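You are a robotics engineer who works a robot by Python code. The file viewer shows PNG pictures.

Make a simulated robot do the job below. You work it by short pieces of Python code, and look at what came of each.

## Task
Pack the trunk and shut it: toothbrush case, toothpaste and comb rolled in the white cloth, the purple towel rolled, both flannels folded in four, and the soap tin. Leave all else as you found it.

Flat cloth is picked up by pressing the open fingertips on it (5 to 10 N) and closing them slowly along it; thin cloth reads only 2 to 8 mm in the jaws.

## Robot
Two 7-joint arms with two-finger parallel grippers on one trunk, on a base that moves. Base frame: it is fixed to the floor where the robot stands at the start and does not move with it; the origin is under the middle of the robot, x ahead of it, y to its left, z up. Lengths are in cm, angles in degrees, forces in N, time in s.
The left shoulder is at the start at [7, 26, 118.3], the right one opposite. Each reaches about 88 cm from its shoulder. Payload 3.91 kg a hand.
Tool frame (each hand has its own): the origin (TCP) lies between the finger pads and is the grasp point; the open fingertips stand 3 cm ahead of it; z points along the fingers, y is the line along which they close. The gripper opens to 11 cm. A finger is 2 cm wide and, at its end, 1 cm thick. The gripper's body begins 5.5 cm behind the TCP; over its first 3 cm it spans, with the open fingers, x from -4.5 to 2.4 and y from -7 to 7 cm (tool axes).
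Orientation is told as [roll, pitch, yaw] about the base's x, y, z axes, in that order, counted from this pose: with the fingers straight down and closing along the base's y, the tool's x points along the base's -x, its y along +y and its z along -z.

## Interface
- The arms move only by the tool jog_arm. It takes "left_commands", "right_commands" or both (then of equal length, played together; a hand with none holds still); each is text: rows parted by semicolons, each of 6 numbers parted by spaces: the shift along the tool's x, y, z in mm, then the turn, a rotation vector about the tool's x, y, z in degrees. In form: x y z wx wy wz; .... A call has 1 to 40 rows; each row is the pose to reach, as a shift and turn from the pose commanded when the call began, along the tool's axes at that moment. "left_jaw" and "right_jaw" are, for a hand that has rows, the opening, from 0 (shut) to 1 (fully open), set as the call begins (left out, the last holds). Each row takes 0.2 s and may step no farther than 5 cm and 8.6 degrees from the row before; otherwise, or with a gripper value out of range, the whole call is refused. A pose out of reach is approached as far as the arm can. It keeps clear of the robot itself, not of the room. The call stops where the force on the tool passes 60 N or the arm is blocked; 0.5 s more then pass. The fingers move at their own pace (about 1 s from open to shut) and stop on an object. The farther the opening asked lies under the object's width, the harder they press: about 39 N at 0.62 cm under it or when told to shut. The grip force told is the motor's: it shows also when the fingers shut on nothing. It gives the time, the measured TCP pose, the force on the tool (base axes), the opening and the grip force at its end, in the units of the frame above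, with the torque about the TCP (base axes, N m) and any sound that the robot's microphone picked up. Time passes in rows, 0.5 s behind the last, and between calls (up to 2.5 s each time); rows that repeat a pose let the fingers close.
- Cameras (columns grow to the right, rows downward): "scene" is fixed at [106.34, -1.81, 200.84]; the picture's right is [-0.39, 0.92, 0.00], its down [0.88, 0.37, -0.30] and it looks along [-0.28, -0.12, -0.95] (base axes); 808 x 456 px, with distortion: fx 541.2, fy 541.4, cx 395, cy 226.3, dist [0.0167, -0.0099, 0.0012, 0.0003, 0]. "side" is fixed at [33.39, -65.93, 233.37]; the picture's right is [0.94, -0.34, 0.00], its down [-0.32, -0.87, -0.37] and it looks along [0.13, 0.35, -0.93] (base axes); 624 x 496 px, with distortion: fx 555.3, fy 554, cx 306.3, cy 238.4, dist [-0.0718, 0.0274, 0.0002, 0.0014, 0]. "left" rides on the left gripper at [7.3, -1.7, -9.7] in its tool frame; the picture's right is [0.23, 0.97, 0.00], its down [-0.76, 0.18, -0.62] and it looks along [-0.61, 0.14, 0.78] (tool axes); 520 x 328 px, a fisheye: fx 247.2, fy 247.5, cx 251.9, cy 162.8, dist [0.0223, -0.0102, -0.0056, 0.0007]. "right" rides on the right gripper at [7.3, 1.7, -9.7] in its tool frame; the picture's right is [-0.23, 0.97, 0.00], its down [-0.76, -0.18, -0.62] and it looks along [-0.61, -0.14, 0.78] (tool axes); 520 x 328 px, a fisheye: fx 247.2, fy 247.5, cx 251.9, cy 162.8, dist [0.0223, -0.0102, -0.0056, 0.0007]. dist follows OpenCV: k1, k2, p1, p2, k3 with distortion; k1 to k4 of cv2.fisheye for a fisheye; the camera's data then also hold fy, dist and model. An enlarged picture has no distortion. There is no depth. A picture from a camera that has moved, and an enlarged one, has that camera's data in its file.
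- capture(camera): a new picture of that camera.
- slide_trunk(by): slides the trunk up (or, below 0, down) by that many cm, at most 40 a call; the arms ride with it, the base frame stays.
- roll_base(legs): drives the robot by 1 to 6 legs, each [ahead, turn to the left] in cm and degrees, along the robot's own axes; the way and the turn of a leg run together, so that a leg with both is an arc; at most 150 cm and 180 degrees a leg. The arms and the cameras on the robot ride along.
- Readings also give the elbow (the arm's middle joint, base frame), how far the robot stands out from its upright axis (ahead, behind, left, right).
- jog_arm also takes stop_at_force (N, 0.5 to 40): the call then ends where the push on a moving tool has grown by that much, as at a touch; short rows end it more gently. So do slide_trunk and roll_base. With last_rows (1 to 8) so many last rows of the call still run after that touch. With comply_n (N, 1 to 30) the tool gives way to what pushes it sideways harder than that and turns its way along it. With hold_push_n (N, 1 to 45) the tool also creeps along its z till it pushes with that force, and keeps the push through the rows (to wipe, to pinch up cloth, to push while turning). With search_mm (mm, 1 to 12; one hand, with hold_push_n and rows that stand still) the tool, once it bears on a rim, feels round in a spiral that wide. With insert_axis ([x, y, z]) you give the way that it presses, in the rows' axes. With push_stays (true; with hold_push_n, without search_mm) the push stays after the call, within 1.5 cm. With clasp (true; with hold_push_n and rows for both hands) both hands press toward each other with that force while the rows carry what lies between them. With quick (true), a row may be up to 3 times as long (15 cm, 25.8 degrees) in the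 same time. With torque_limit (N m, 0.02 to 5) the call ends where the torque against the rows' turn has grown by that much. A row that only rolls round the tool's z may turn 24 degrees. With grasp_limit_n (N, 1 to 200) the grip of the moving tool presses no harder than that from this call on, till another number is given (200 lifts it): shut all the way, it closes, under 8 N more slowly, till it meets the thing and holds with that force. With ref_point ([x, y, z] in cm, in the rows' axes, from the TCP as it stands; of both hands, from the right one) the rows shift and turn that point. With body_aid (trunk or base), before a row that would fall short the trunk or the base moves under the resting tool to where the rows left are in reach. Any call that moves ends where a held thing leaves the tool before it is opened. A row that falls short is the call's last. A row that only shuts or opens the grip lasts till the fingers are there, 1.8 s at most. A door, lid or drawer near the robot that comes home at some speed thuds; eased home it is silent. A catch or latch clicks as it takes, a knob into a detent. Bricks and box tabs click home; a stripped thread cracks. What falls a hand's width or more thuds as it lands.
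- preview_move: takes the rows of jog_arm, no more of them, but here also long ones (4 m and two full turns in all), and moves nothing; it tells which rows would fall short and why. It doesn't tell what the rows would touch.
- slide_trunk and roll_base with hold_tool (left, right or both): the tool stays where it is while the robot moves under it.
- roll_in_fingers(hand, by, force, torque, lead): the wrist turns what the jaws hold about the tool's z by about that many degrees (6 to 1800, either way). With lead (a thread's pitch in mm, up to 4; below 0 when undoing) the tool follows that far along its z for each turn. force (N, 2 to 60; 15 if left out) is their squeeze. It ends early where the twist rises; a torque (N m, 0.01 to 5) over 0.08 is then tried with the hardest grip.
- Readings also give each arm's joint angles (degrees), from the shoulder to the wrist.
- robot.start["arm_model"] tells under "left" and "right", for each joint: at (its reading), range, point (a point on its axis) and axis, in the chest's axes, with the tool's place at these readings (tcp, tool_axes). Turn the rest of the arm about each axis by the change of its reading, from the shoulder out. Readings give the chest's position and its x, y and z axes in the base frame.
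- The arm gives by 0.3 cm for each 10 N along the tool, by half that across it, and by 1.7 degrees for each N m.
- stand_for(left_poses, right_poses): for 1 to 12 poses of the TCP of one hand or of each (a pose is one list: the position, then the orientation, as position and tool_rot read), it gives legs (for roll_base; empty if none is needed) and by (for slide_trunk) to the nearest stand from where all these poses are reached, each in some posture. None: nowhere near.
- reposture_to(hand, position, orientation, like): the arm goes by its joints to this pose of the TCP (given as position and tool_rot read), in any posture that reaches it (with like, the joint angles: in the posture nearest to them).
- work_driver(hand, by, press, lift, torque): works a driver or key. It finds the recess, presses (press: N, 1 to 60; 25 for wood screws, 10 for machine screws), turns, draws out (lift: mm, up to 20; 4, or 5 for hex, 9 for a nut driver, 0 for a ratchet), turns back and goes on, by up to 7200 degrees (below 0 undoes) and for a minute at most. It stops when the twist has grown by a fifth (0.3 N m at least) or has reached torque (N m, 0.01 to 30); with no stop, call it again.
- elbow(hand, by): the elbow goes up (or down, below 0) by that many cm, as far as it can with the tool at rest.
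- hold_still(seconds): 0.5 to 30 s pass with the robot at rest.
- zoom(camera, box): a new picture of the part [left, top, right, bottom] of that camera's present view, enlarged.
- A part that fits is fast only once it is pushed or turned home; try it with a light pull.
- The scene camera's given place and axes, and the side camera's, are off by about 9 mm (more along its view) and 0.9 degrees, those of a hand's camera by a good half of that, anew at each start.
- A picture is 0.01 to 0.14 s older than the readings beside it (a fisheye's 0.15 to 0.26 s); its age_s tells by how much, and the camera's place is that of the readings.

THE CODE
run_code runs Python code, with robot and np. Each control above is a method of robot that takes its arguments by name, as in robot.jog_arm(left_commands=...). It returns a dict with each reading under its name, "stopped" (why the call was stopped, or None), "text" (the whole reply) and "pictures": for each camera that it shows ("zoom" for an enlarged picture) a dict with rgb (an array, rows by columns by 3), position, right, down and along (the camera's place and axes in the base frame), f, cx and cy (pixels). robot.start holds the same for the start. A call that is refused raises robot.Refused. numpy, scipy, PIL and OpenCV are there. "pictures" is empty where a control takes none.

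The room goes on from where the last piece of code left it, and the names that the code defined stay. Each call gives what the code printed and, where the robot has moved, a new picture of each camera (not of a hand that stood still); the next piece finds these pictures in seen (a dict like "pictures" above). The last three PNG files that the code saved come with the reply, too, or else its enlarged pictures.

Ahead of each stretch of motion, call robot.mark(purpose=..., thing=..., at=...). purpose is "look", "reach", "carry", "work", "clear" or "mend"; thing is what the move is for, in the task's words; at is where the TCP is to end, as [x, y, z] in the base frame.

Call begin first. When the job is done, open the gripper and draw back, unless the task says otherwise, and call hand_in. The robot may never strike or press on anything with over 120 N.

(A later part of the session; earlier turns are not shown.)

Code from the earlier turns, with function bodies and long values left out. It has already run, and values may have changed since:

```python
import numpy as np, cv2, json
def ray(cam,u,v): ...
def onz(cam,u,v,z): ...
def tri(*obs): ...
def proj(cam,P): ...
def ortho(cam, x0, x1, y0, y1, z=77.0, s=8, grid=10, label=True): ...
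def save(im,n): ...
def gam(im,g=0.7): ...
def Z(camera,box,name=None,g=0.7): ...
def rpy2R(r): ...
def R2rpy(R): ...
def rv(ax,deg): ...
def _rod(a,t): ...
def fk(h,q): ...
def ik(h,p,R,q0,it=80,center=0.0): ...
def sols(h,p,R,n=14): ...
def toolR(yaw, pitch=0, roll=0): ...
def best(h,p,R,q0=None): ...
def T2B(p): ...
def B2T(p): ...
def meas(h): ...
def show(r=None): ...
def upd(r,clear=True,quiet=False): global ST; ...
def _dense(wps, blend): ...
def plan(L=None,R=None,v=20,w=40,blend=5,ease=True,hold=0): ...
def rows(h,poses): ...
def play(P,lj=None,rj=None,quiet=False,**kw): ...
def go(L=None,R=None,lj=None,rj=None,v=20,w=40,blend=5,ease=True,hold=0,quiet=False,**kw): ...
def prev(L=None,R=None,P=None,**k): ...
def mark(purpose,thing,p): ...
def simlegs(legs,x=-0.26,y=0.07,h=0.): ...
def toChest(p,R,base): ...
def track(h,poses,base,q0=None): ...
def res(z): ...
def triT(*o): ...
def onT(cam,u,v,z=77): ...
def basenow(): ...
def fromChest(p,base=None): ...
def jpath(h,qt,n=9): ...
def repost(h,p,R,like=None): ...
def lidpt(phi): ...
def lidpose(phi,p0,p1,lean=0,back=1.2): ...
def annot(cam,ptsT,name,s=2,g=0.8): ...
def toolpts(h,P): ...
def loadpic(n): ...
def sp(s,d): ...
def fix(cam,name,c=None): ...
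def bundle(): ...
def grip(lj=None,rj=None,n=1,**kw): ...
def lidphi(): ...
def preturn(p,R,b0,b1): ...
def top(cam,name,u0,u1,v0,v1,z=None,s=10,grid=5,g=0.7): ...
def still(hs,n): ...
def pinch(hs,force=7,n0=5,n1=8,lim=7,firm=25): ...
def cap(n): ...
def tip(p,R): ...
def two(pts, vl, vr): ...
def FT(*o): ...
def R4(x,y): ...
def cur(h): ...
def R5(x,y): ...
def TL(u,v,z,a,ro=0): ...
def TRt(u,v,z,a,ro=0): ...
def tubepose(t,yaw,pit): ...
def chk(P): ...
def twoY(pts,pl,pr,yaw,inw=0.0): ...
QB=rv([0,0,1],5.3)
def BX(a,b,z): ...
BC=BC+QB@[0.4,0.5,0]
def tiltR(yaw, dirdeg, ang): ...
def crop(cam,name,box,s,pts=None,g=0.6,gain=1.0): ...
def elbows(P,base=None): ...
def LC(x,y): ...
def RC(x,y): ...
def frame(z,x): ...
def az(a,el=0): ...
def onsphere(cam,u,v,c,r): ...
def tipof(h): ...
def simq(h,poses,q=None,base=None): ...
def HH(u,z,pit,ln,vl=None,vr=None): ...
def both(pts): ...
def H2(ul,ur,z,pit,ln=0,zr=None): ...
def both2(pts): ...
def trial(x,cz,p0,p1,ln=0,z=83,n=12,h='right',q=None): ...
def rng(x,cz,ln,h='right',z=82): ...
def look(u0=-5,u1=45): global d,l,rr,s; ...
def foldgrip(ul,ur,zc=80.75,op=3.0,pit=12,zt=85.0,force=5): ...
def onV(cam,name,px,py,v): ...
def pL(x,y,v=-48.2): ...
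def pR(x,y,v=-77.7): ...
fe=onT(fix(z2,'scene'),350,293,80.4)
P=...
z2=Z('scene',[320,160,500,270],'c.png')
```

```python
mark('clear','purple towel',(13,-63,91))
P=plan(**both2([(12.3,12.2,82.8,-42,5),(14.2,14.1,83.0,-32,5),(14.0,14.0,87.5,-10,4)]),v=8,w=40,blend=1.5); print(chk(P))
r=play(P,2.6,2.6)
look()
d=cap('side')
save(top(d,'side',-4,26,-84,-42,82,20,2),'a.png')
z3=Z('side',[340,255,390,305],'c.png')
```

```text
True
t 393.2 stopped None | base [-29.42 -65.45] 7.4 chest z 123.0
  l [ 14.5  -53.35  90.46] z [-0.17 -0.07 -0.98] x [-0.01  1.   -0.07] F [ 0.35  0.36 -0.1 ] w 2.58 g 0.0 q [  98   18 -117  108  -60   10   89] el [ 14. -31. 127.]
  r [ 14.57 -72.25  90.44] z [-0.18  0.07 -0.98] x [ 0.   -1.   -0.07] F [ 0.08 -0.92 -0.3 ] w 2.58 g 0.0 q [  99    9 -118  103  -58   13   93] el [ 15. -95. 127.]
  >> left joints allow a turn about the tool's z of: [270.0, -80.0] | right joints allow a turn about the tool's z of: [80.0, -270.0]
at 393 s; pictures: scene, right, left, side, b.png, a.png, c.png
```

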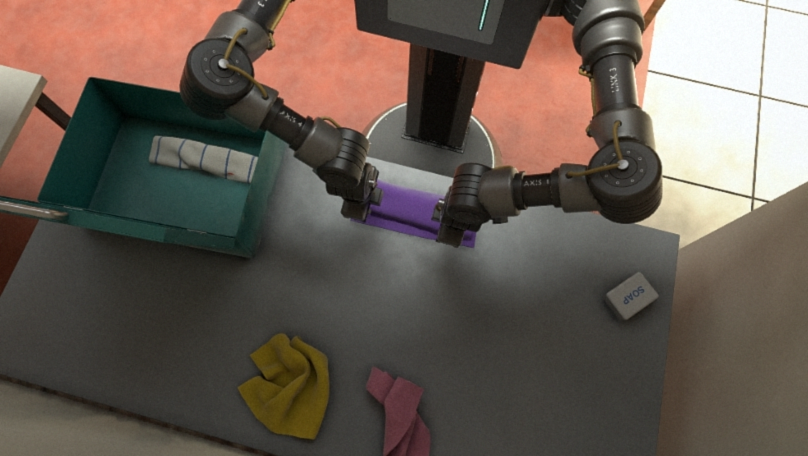

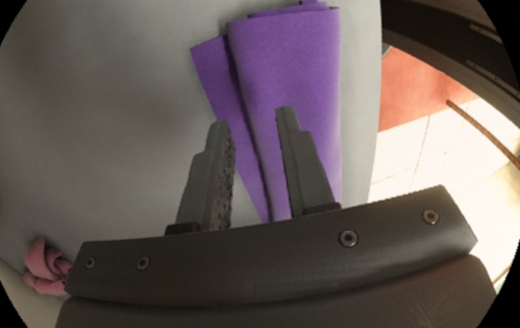

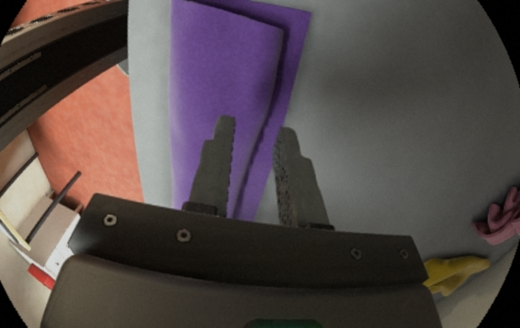

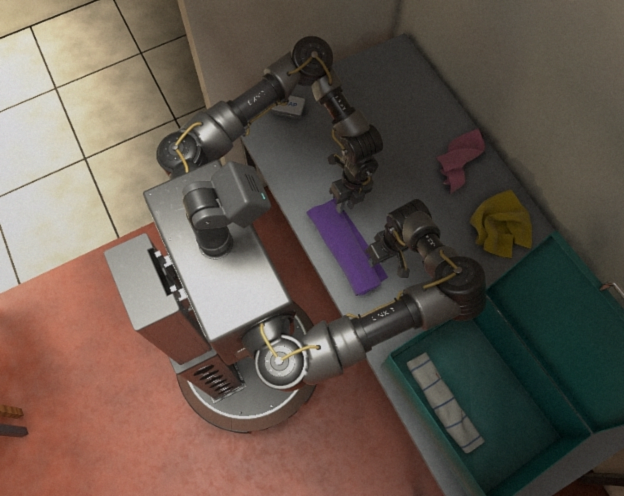

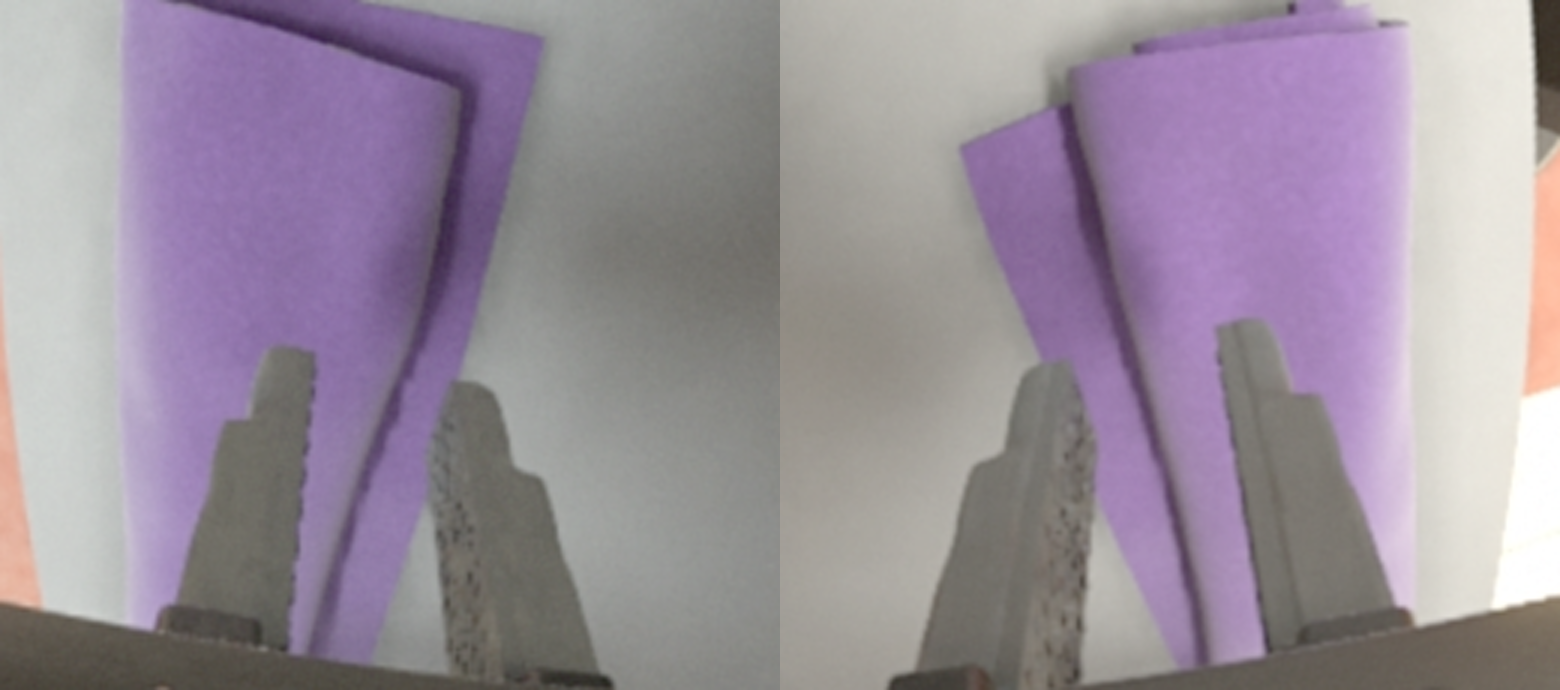

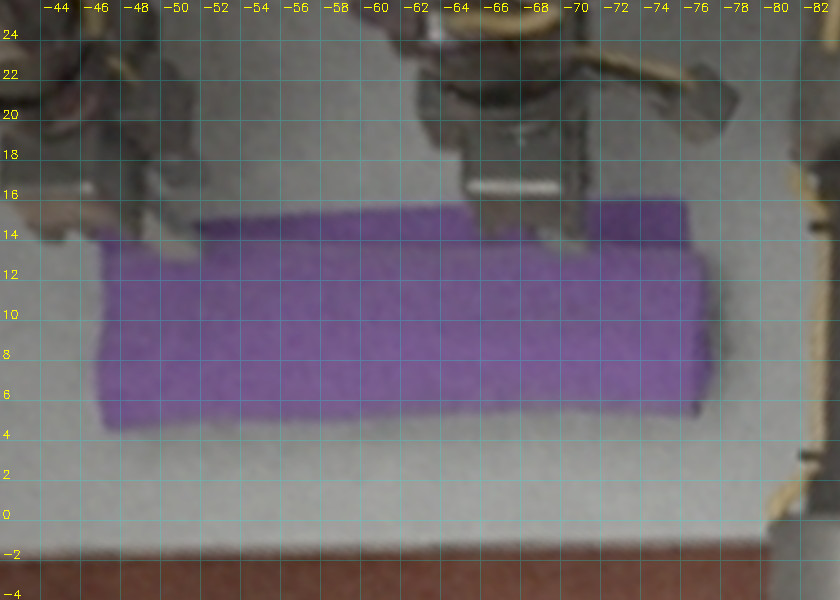

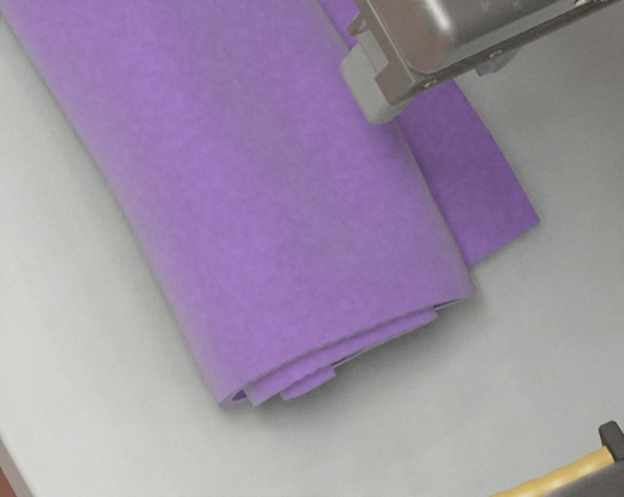

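```python
VL,VR=-53.0,-71.0
mark('reach','purple towel',(5.6,-62,84))
P=plan(**both2([(8.6,9.0,87.0,10,2),(6.6,7.2,84.6,23,0),(6.6,7.2,81.4,23,0)]),v=11,w=45,blend=2); print(chk(P))
r=play(P,4.1,4.1)
look()
```

```text
8 left hand would fall short: row 6, 7 (row 6: the arm would meet the other arm; short by 0.6 cm and 1.0 degrees; another posture of the arm reaches the last pose; with body_aid the robot looks for a place from which the rows are in reach)
right hand would fall short: row 7 (row 7: the arm would meet the other arm; short by 0.9 cm and 0.0 degrees; another posture of the arm reaches the last pose; with body_aid the robot looks for a place from which the rows are in reach)
False
t 395.1 stopped None | base [-29.42 -65.45] 7.4 chest z 123.06
  l [  5.82 -52.98  87.13] z [ 0.36 -0.01 -0.93] x [ 0.01  1.   -0.01] F [ 0.38 -0.15  0.  ] w 4.08 g 0.1 q [  96   -4 -132  139  -73  -40  143] el [ 15. -45. 125.]
  r [  6.06 -70.97  86.52] z [ 0.39 -0.   -0.92] x [ 0.01 -1.    0.  ] F [ 0.19 -0.83 -0.1 ] w 4.08 g 0.0 q [  96  -15 -128  129  -74  -34  145] el [ 13. -79. 125.]
  >> left hand out of reach, approached as far as the arm can: row 6 (row 6: the arm would meet the other arm; short by 0.6 cm and 1.0 degrees) | left joints allow a turn about the tool's z of: [0.0, -30.0] | right joints allow a turn about the tool's z of: [0.0, -310.0]
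at 395 s; pictures: scene, right, left, side, b.png
```

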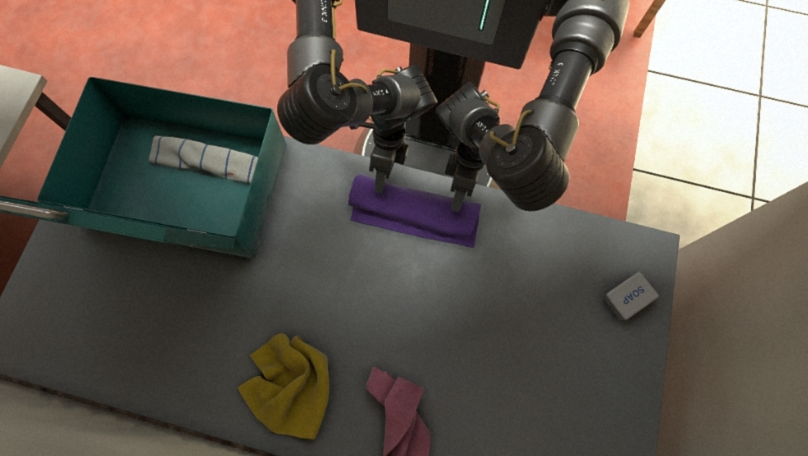

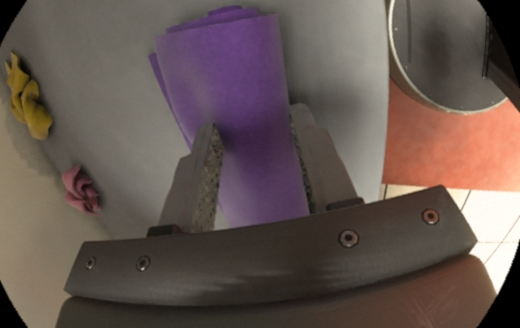

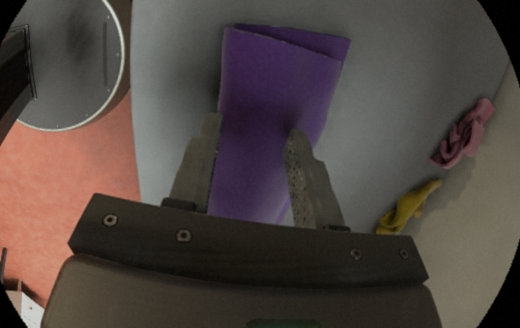

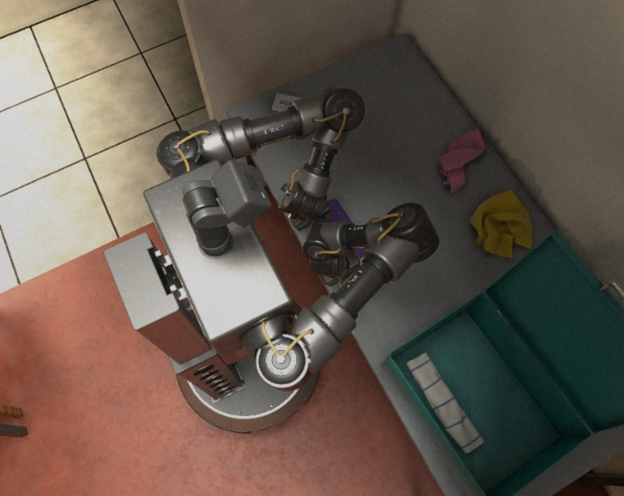

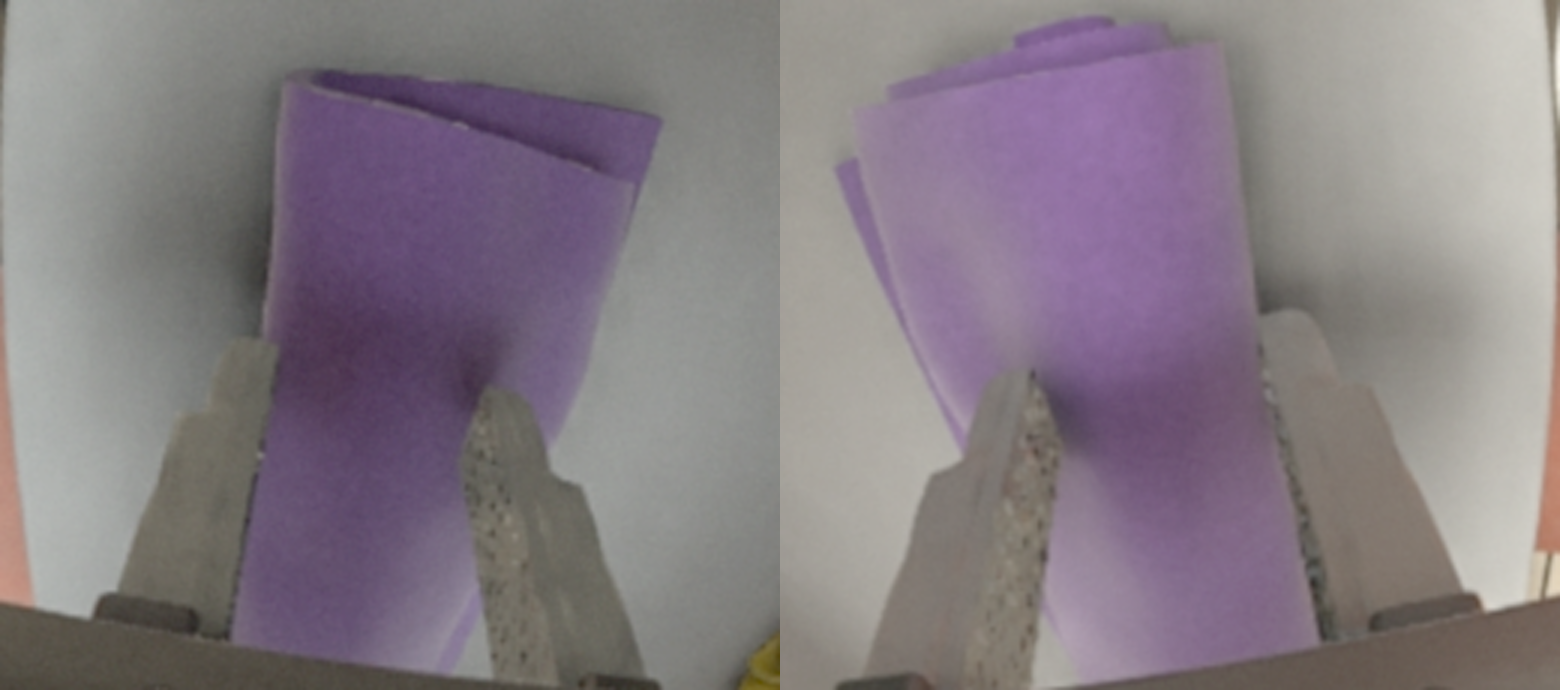

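```python
VL,VR=-52.8,-71.3
P=plan(**both2([(6.6,7.1,82.8,22,4),(6.6,7.1,81.4,22,4)]),v=6,w=25,blend=1.5); ok=chk(P); print(ok)
if ok:
    r=play(P,4.1,4.1)
    look()
```

```text
True
t 396.3 stopped None | base [-29.42 -65.45] 7.4 chest z 122.94
  l [  5.51 -52.65  84.31] z [ 0.38 -0.06 -0.92] x [ 0.    1.   -0.06] F [ 0.28 -0.94  1.9 ] w 4.1 g 0.5 q [  90   -2 -134  137  -73  -48  141] el [ 15. -43. 121.]
  r [  5.95 -71.57  84.3 ] z [ 0.38  0.06 -0.92] x [-0.   -1.   -0.07] F [0.24 0.27 1.9 ] w 4.08 g 0.1 q [  92  -11 -130  129  -71  -40  141] el [ 14. -82. 122.]
  >> left joints allow a turn about the tool's z of: [310.0, -30.0] | right joints allow a turn about the tool's z of: [30.0, -310.0]
at 396 s; pictures: scene, right, left, side, b.png
```

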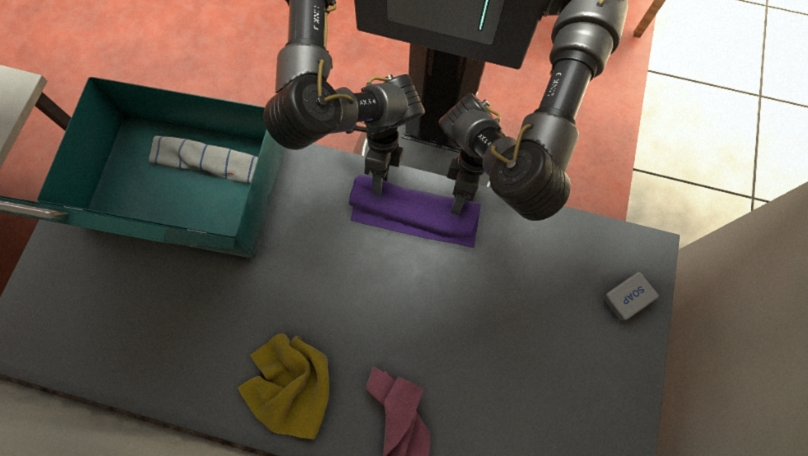

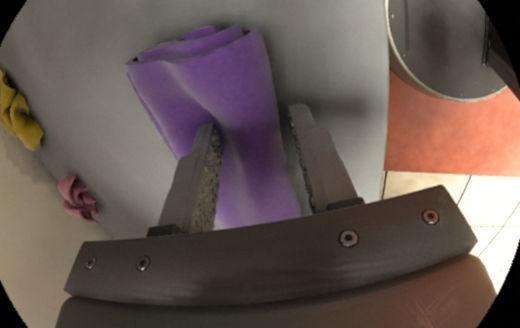

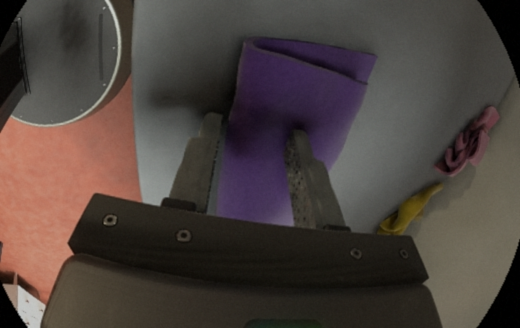

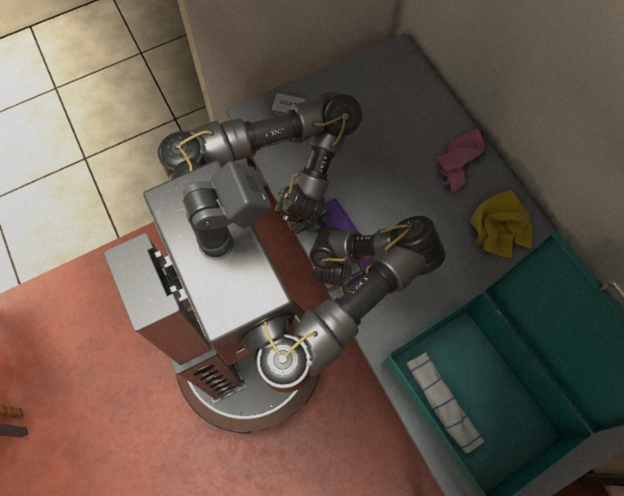

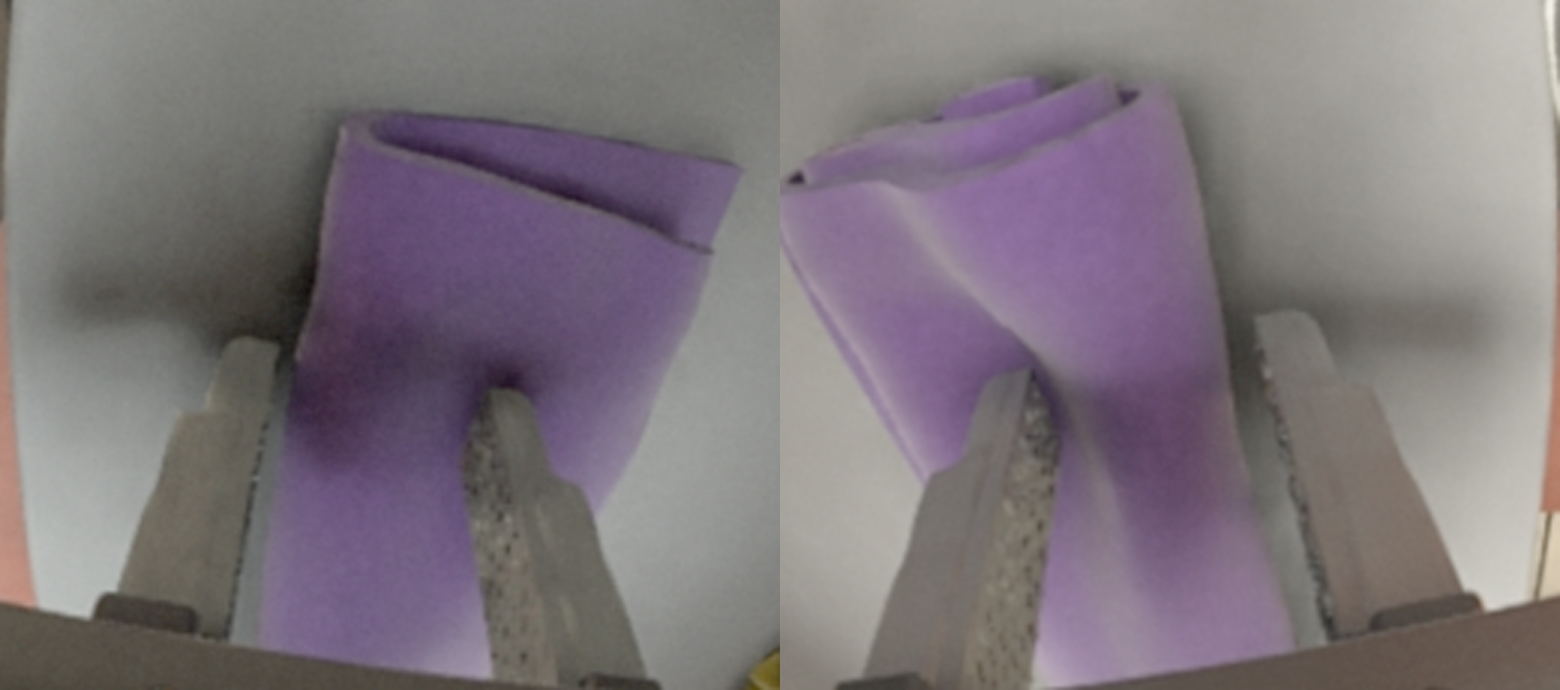

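```python
mark('work','purple towel',(12,-62,88))
r=grip(0,0,7,grasp_limit_n=16)
P=plan(**both2([(6.7,7.1,83.6,6,4),(7.4,7.7,85.8,-22,4),(8.4,8.6,86.8,-48,5),(9.2,9.4,86.4,-55,5)]),v=8,w=40,blend=1.5); ok=chk(P); print(ok)
if ok:
    r=play(P,0,0,grasp_limit_n=18)
look()
z1=Z('side',[295,180,425,310],'a.png')
z2=Z('scene',[320,160,500,270],'c.png')
```

```text
t 399.9 stopped None | base [-29.42 -65.45] 7.4 chest z 122.93
  l [  5.42 -52.64  84.26] z [ 0.38 -0.06 -0.92] x [-0.    1.   -0.07] F [ 0.37 -1.06  4.3 ] w 0.93 g 17.0 q [  90   -2 -135  137  -73  -49  142] el [ 15. -44. 121.]
  r [  5.95 -71.54  84.37] z [ 0.38  0.07 -0.92] x [-0.   -1.   -0.07] F [1.48 0.51 4.3 ] w 1.63 g 14.2 q [  92  -11 -130  129  -71  -41  141] el [ 14. -82. 122.]
  >> left joints allow a turn about the tool's z of: [310.0, -30.0] | right joints allow a turn about the tool's z of: [30.0, -310.0]
True
t 402.9 stopped None | base [-29.43 -65.45] 7.4 chest z 122.87
  l [ 11.71 -52.66  88.13] z [-0.82 -0.05 -0.57] x [-0.    1.   -0.09] F [ 0.47 -0.26 -0.3 ] w 0.78 g 15.6 q [  91    0 -139   70  -66   69   56] el [ 15. -41. 121.]
  r [ 11.91 -71.46  88.06] z [-0.82  0.05 -0.57] x [-0.   -1.   -0.08] F [ 0.23 -0.53 -0.7 ] w 1.29 g 16.2 q [  90   -9 -140   64  -62   74   63] el [ 14. -84. 120.]
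  >> left joints allow a turn about the tool's z of: [240.0, -120.0] | right joints allow a turn about the tool's z of: [130.0, -250.0]
at 403 s; pictures: scene, right, left, side, b.png, a.png, c.png
```

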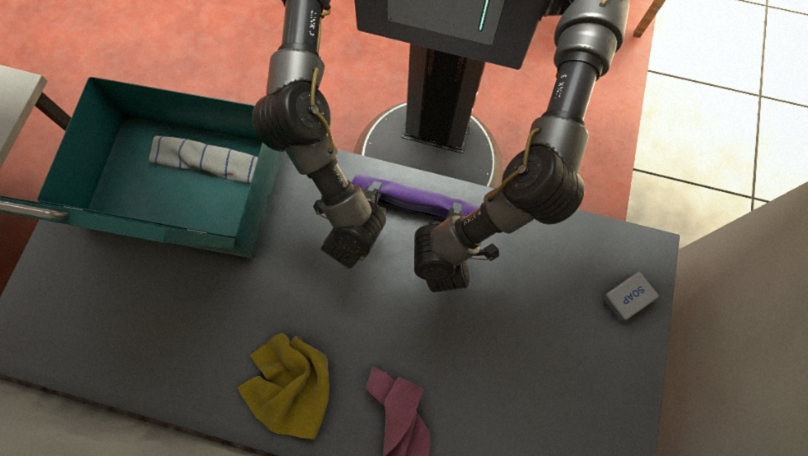

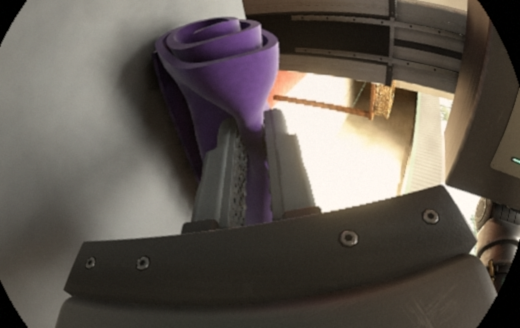

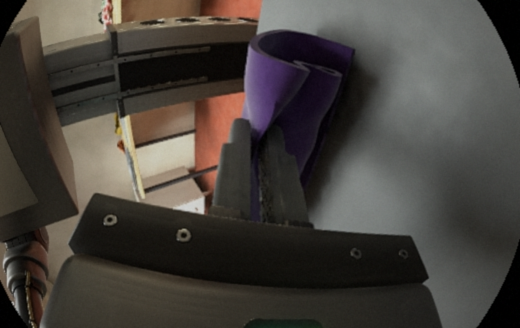

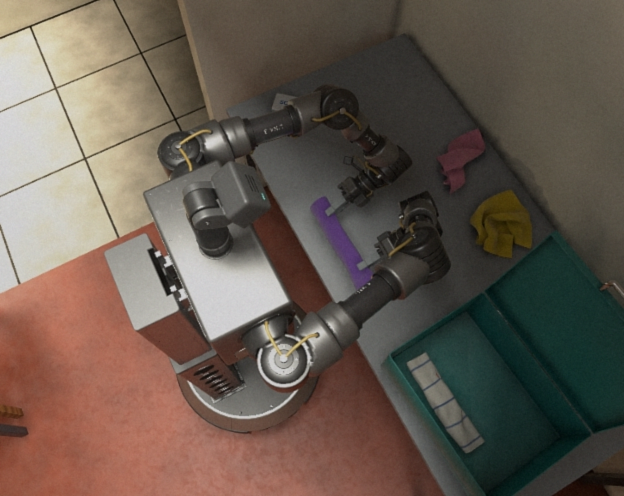

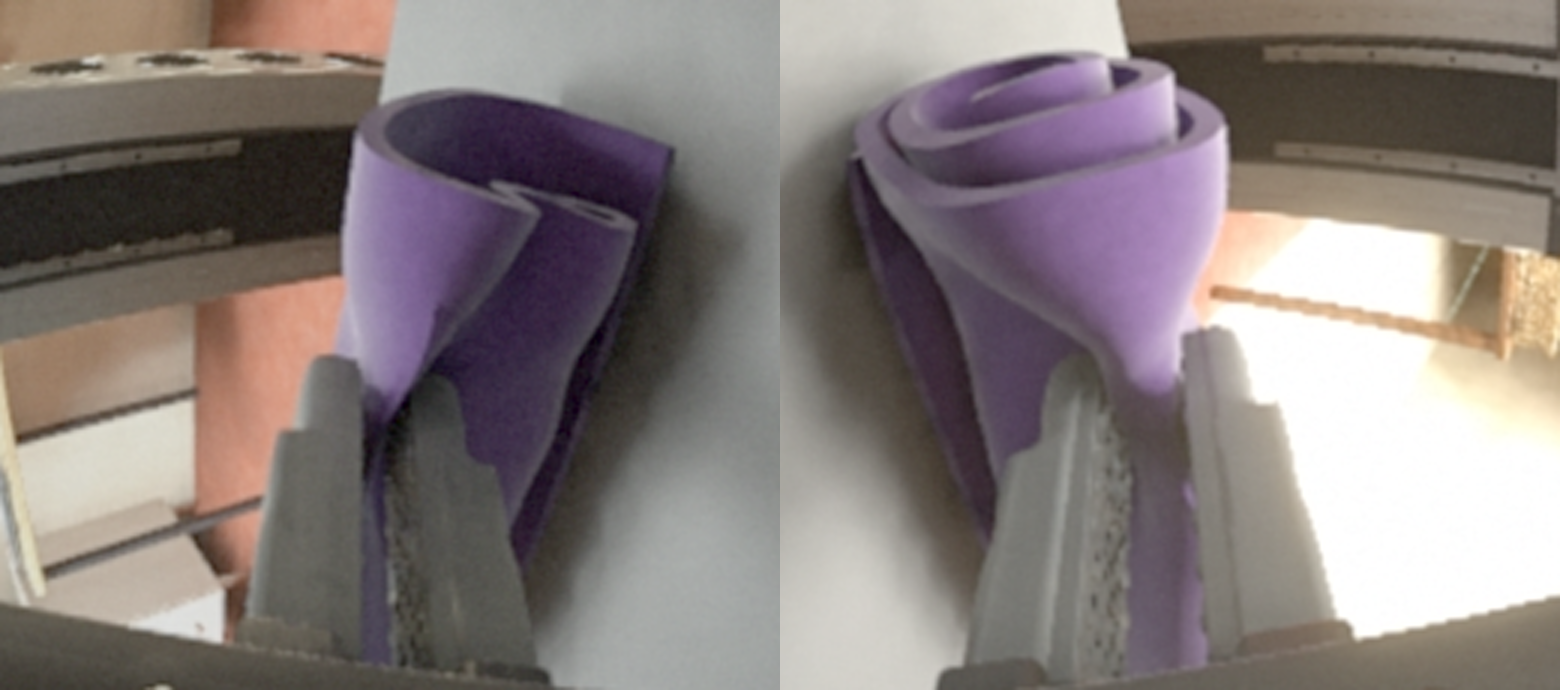

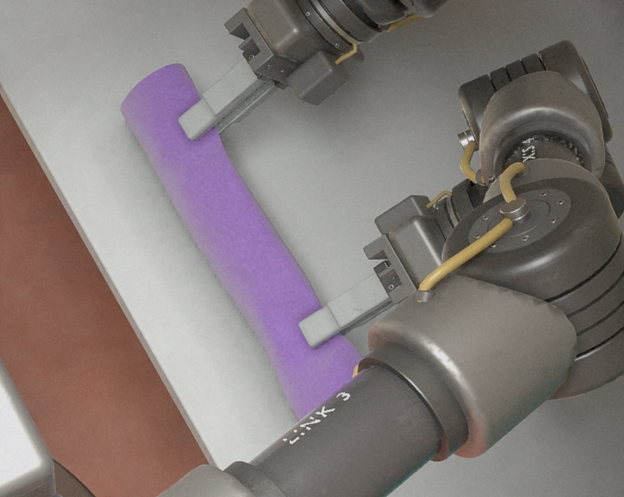

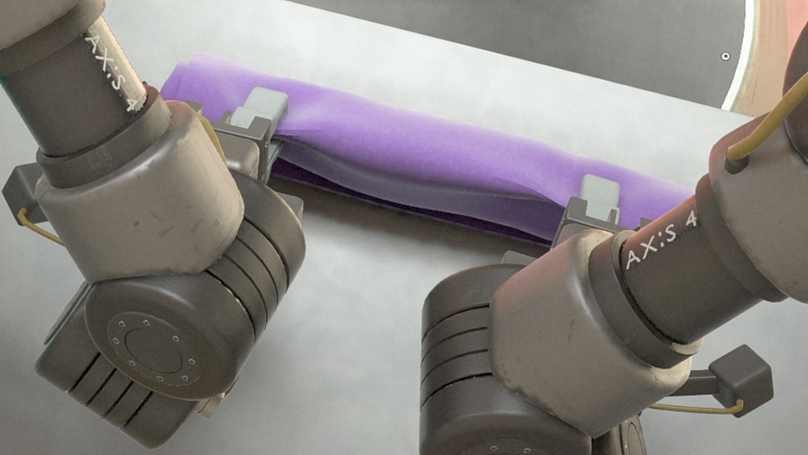

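```python
mark('work','purple towel',(15,-62,85))
P=plan(**both2([(9.7,9.9,85.0,-55,5),(11.3,11.5,84.0,-52,5),(12.8,13.0,83.1,-47,5)]),v=6,w=35,blend=1.5); ok=chk(P); print(ok)
if ok: r=play(P)
look()
z1=Z('side',[295,180,425,310],'a.png')
z2=Z('scene',[320,160,500,270],'c.png')
```

```text
True
t 404.6 stopped None | base [-29.43 -65.45] 7.4 chest z 122.87
  l [ 15.01 -52.61  85.16] z [-0.73 -0.06 -0.68] x [-0.    1.   -0.08] F [-0.03 -0.2   0.1 ] w 0.78 g 14.7 q [  89    0 -138   65  -64   62   57] el [ 15. -42. 120.]
  r [ 15.15 -71.53  85.13] z [-0.73  0.06 -0.68] x [-0.   -1.   -0.09] F [ 0.43 -0.56 -0.1 ] w 1.29 g 15.8 q [  88   -9 -140   58  -60   69   63] el [ 14. -84. 119.]
  >> left joints allow a turn about the tool's z of: [240.0, -130.0] | right joints allow a turn about the tool's z of: [130.0, -250.0]
at 405 s; pictures: scene, right, left, side, b.png, a.png, c.png
```

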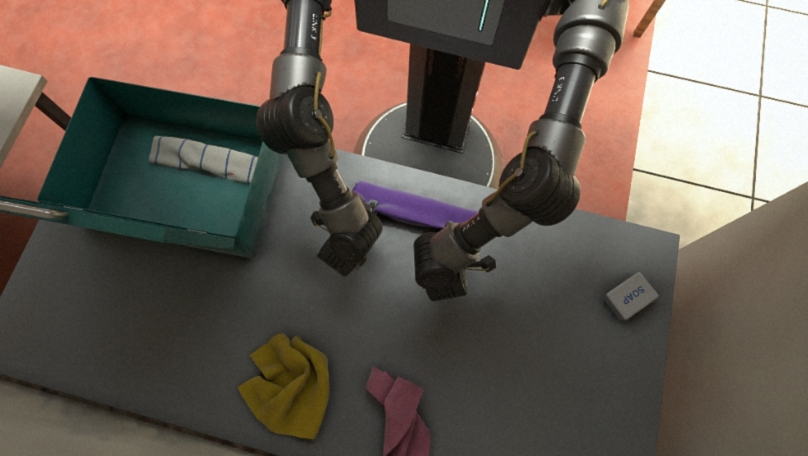

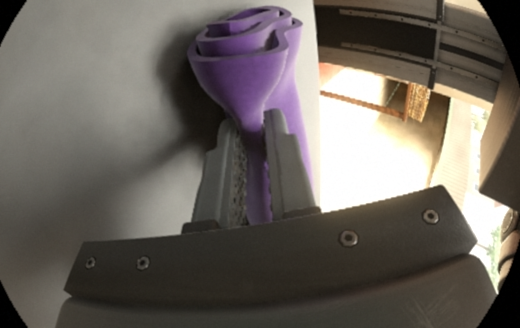

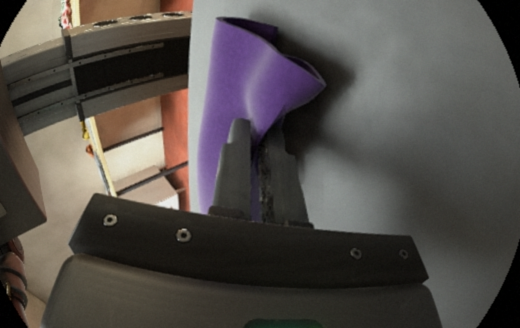

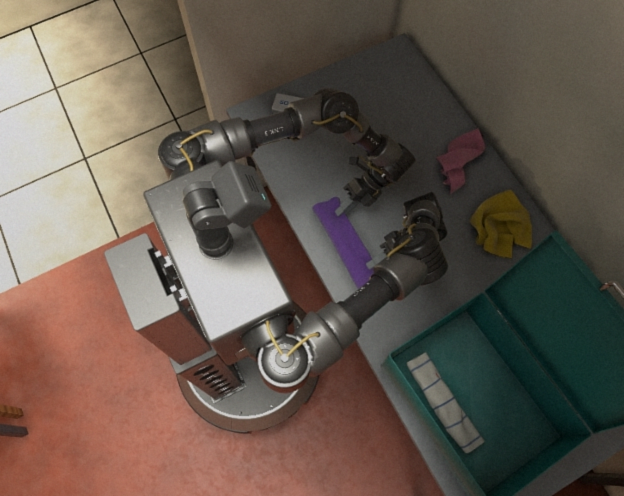

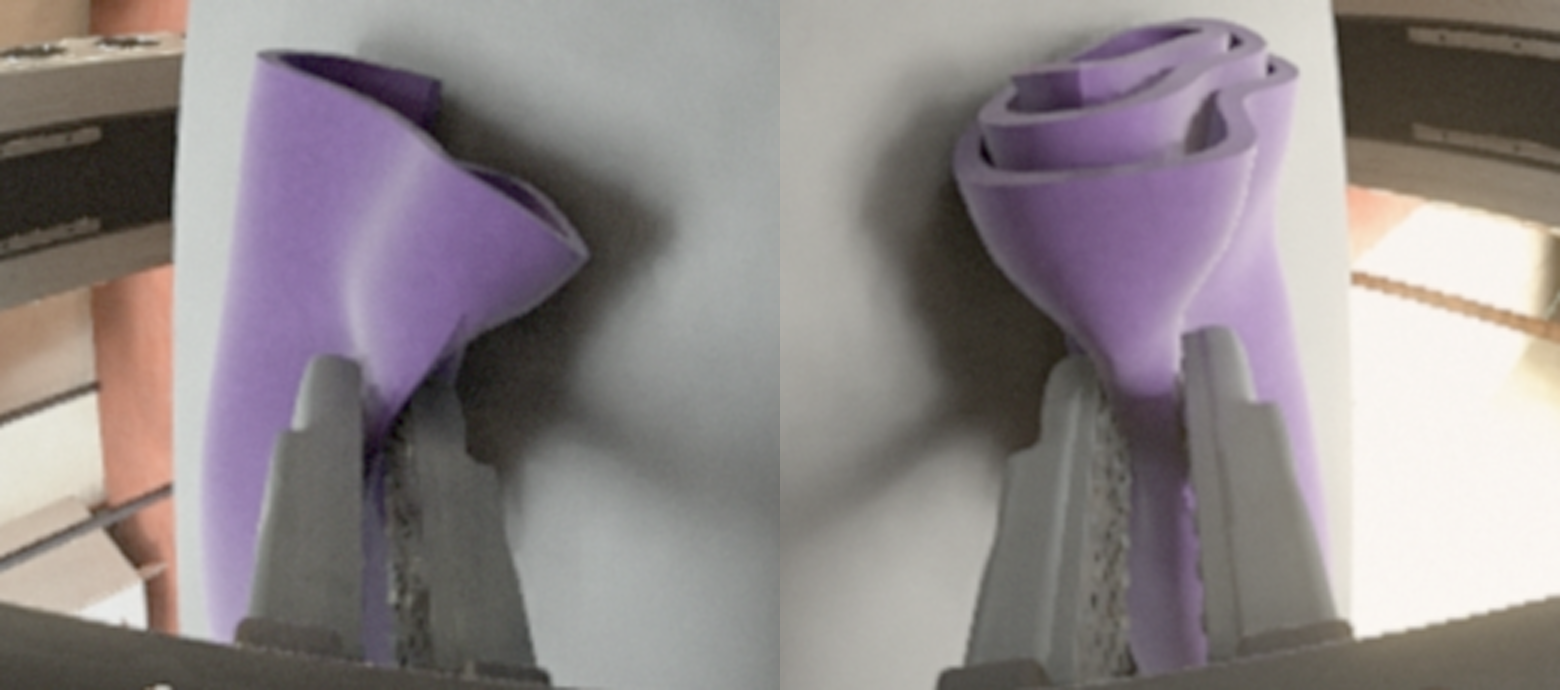

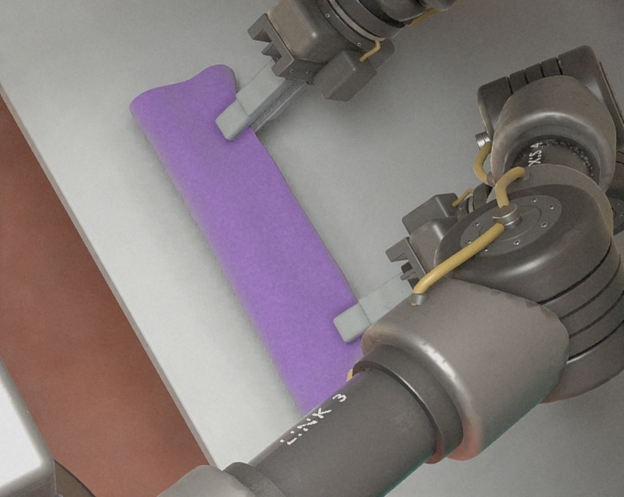

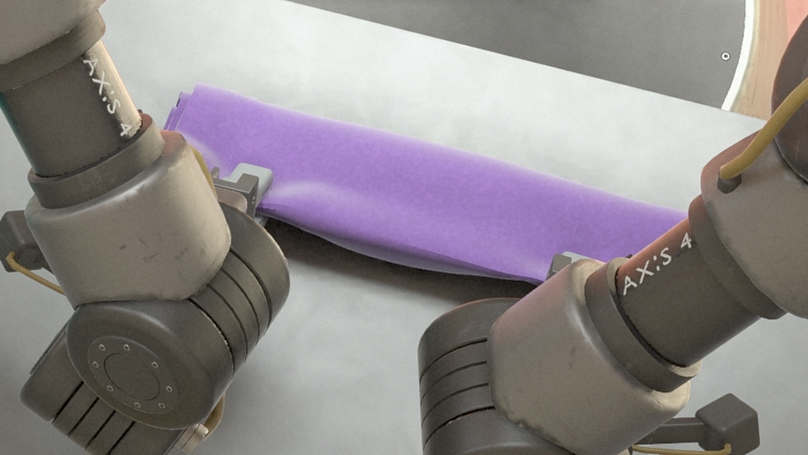

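```python
mark('clear','purple towel',(15,-62,91))
P=plan(**both2([(13.7,13.9,82.9,-42,5),(15.6,15.8,83.1,-32,5),(15.4,15.4,88.0,-10,4)]),v=8,w=40,blend=1.5); ok=chk(P); print(ok)
if ok: r=play(P,3.0,3.2)
look()
d=cap('side')
save(top(d,'side',-4,26,-84,-42,82,20,2),'a.png')
z3=Z('side',[340,250,390,300],'c.png')
```

```text
True
t 408.0 stopped None | base [-29.42 -65.45] 7.4 chest z 123.43
  l [ 15.87 -52.58  90.94] z [-0.18 -0.07 -0.98] x [ 0.    1.   -0.07] F [0.21 0.07 0.1 ] w 2.96 g 0.1 q [  98   18 -116  105  -62   12   85] el [ 14. -30. 127.]
  r [ 15.96 -71.43  90.97] z [-0.18  0.07 -0.98] x [ 0.   -1.   -0.07] F [ 0.09 -0.82 -0.6 ] w 3.19 g 0.1 q [  99    8 -118   99  -58   15   91] el [ 15. -94. 128.]
  >> left joints allow a turn about the tool's z of: [260.0, -90.0] | right joints allow a turn about the tool's z of: [80.0, -270.0]
at 408 s; pictures: scene, right, left, side, b.png, a.png, c.png
```

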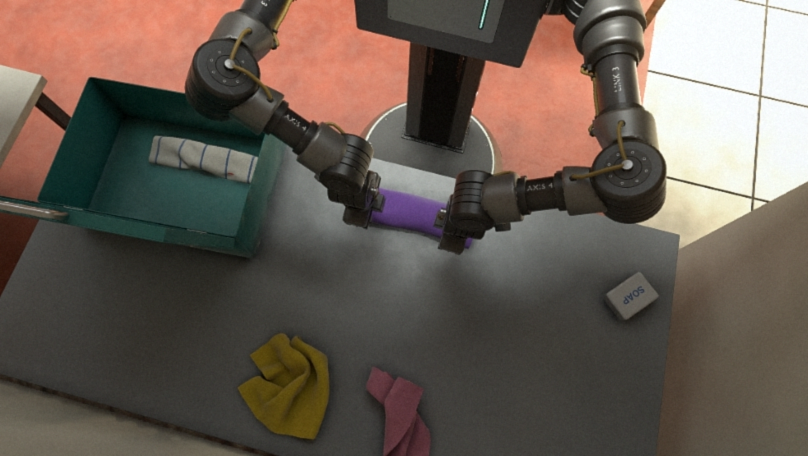

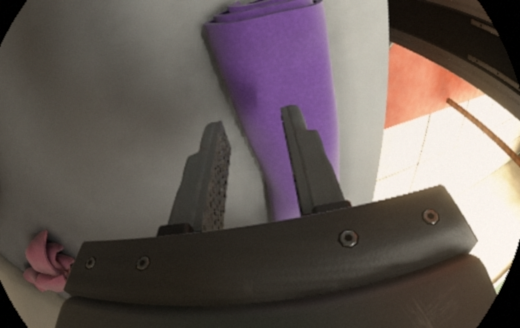

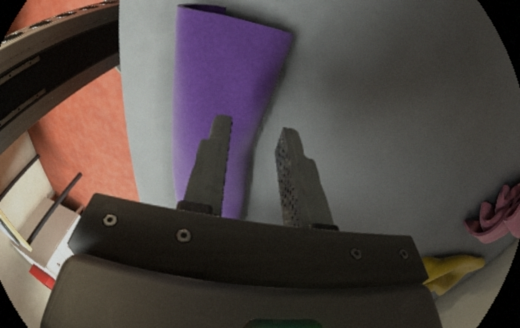

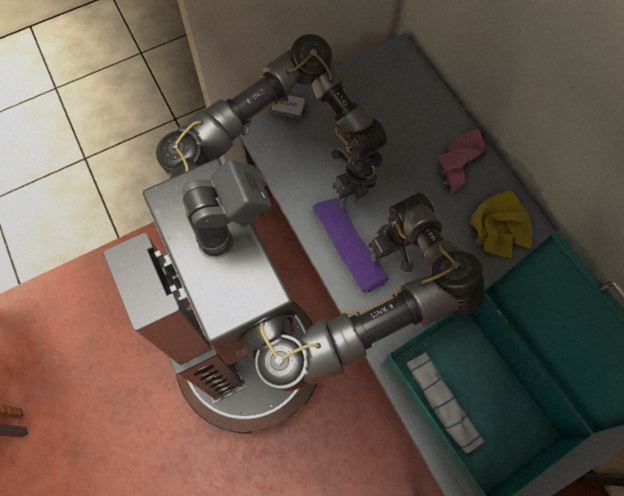

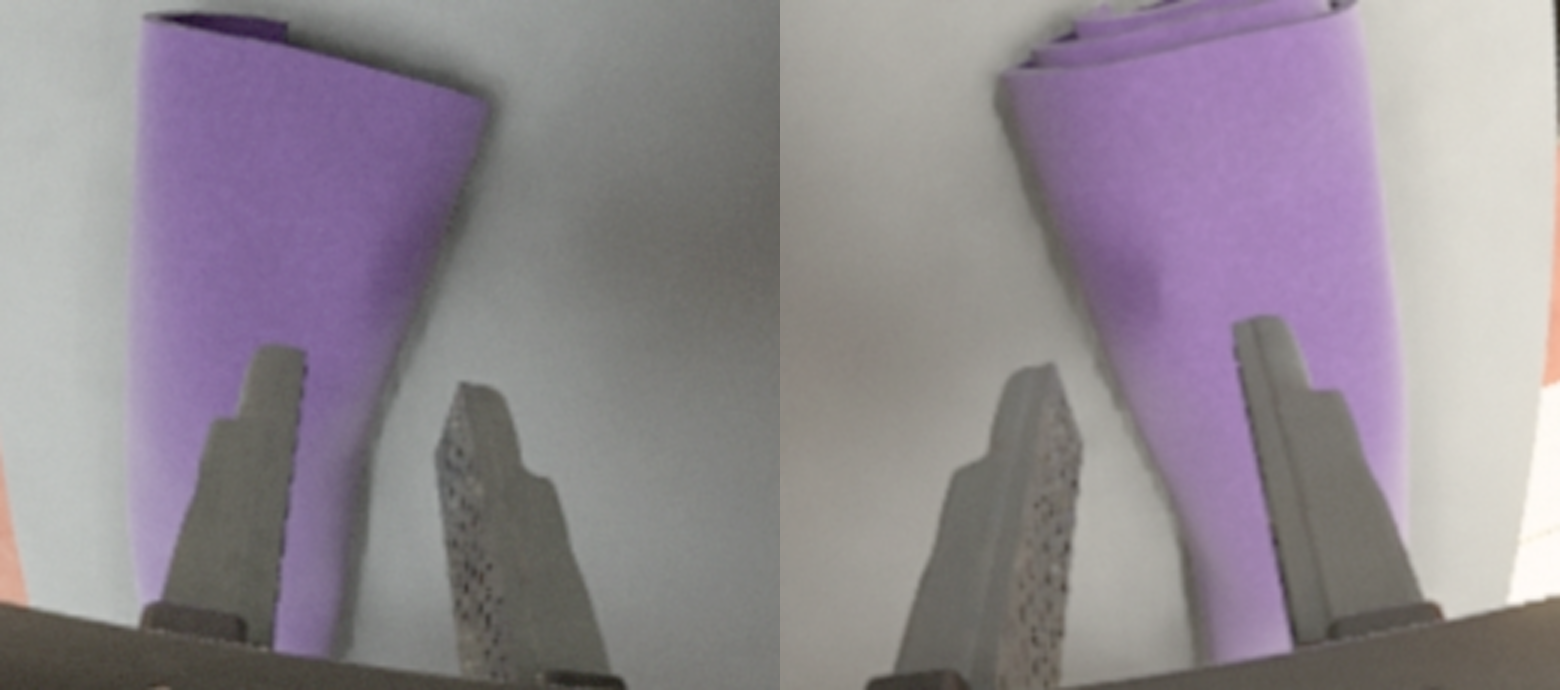

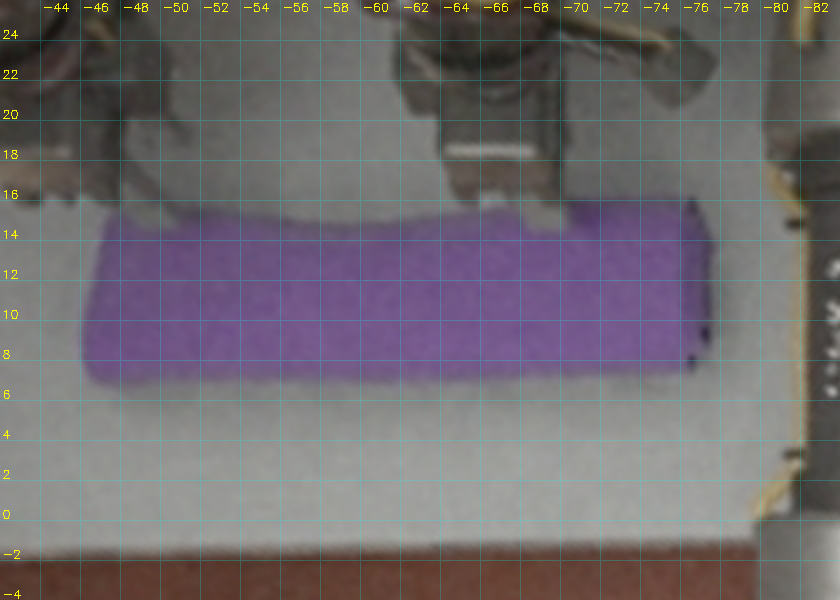

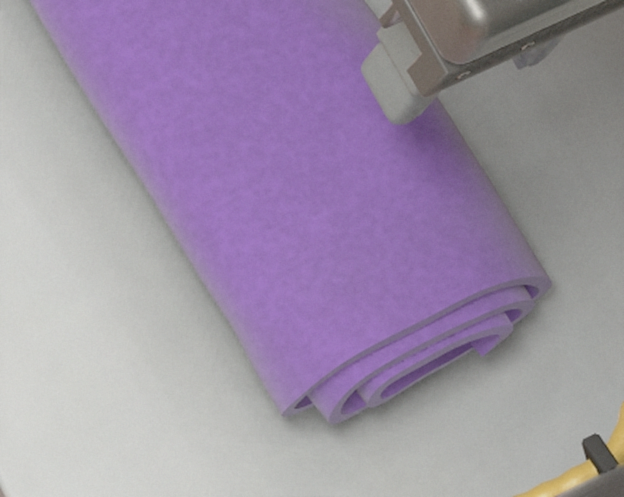

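```python
s=cap('scene'); d=cap('side')
print(BC,QB, BX(0,0,80), BX(-14.5,20.5,97.5),BX(14.5,-20.5,97.5))
def boxmap(cam,name,z,s=16,ar=(-18,18),br=(-24,24),g=0.6):
    from PIL import Image, ImageDraw
    import cv2
    A=np.arange(ar[1],ar[0],-1/s); Bb=np.arange(br[1],br[0],-1/s)
    o=np.array(BX(0,0,z)); ea=np.array(BX(1,0,z))-o; eb=np.array(BX(0,1,z))-o
    Pt=o+A[:,None,None]*ea+Bb[None,:,None]*eb
    Pb=np.array([T2B(p) for p in [o,o+ea,o+eb]])
    PB=Pb[0]+A[:,None,None]*(Pb[1]-Pb[0])+Bb[None,:,None]*(Pb[2]-Pb[0])
    uv=np.array(proj(fix(cam,name),PB.reshape(-1,3))).reshape(len(A),len(Bb),2).astype(np.float32)
    im=cv2.remap(cam['rgb'],uv[...,0],uv[...,1],cv2.INTER_CUBIC)
    im=Image.fromarray((255*(im/255.)**g).astype(np.uint8)); dr=ImageDraw.Draw(im)
    for a in range(-16,17,4):
        y=(ar[1]-a)*s; dr.line([(0,y),(12,y)],fill=(255,255,0)); dr.text((14,y-5),str(a),fill=(255,255,0))
        for b in range(-20,21,4):
            x=(br[1]-b)*s; dr.ellipse([x-1,y-1,x+1,y+1],fill=(255,255,0))
    for b in range(-20,21,4):
        x=(br[1]-b)*s; dr.text((x-5,2),str(b),fill=(255,255,0))
    dr.rectangle([(br[1]-20.5)*s,(ar[1]-14.5)*s,(br[1]+20.5)*s,(ar[1]+14.5)*s],outline=(255,80,80))
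    return np.array(im)
save(np.hstack([boxmap(s,'scene',82.5),boxmap(d,'side',82.5)]),'a.png')
save(np.hstack([boxmap(s,'scene',80.6),boxmap(d,'side',80.6)]),'b.png')
```

```text
[  19.15 -115.97    0.  ] [[ 1.   -0.09  0.  ]
 [ 0.09  1.    0.  ]
 [ 0.    0.    1.  ]] [  19.15 -115.97   80.  ] [  2.82 -96.89  97.5 ] [  35.48 -135.04   97.5 ]
at 408 s; pictures: a.png, b.png
```

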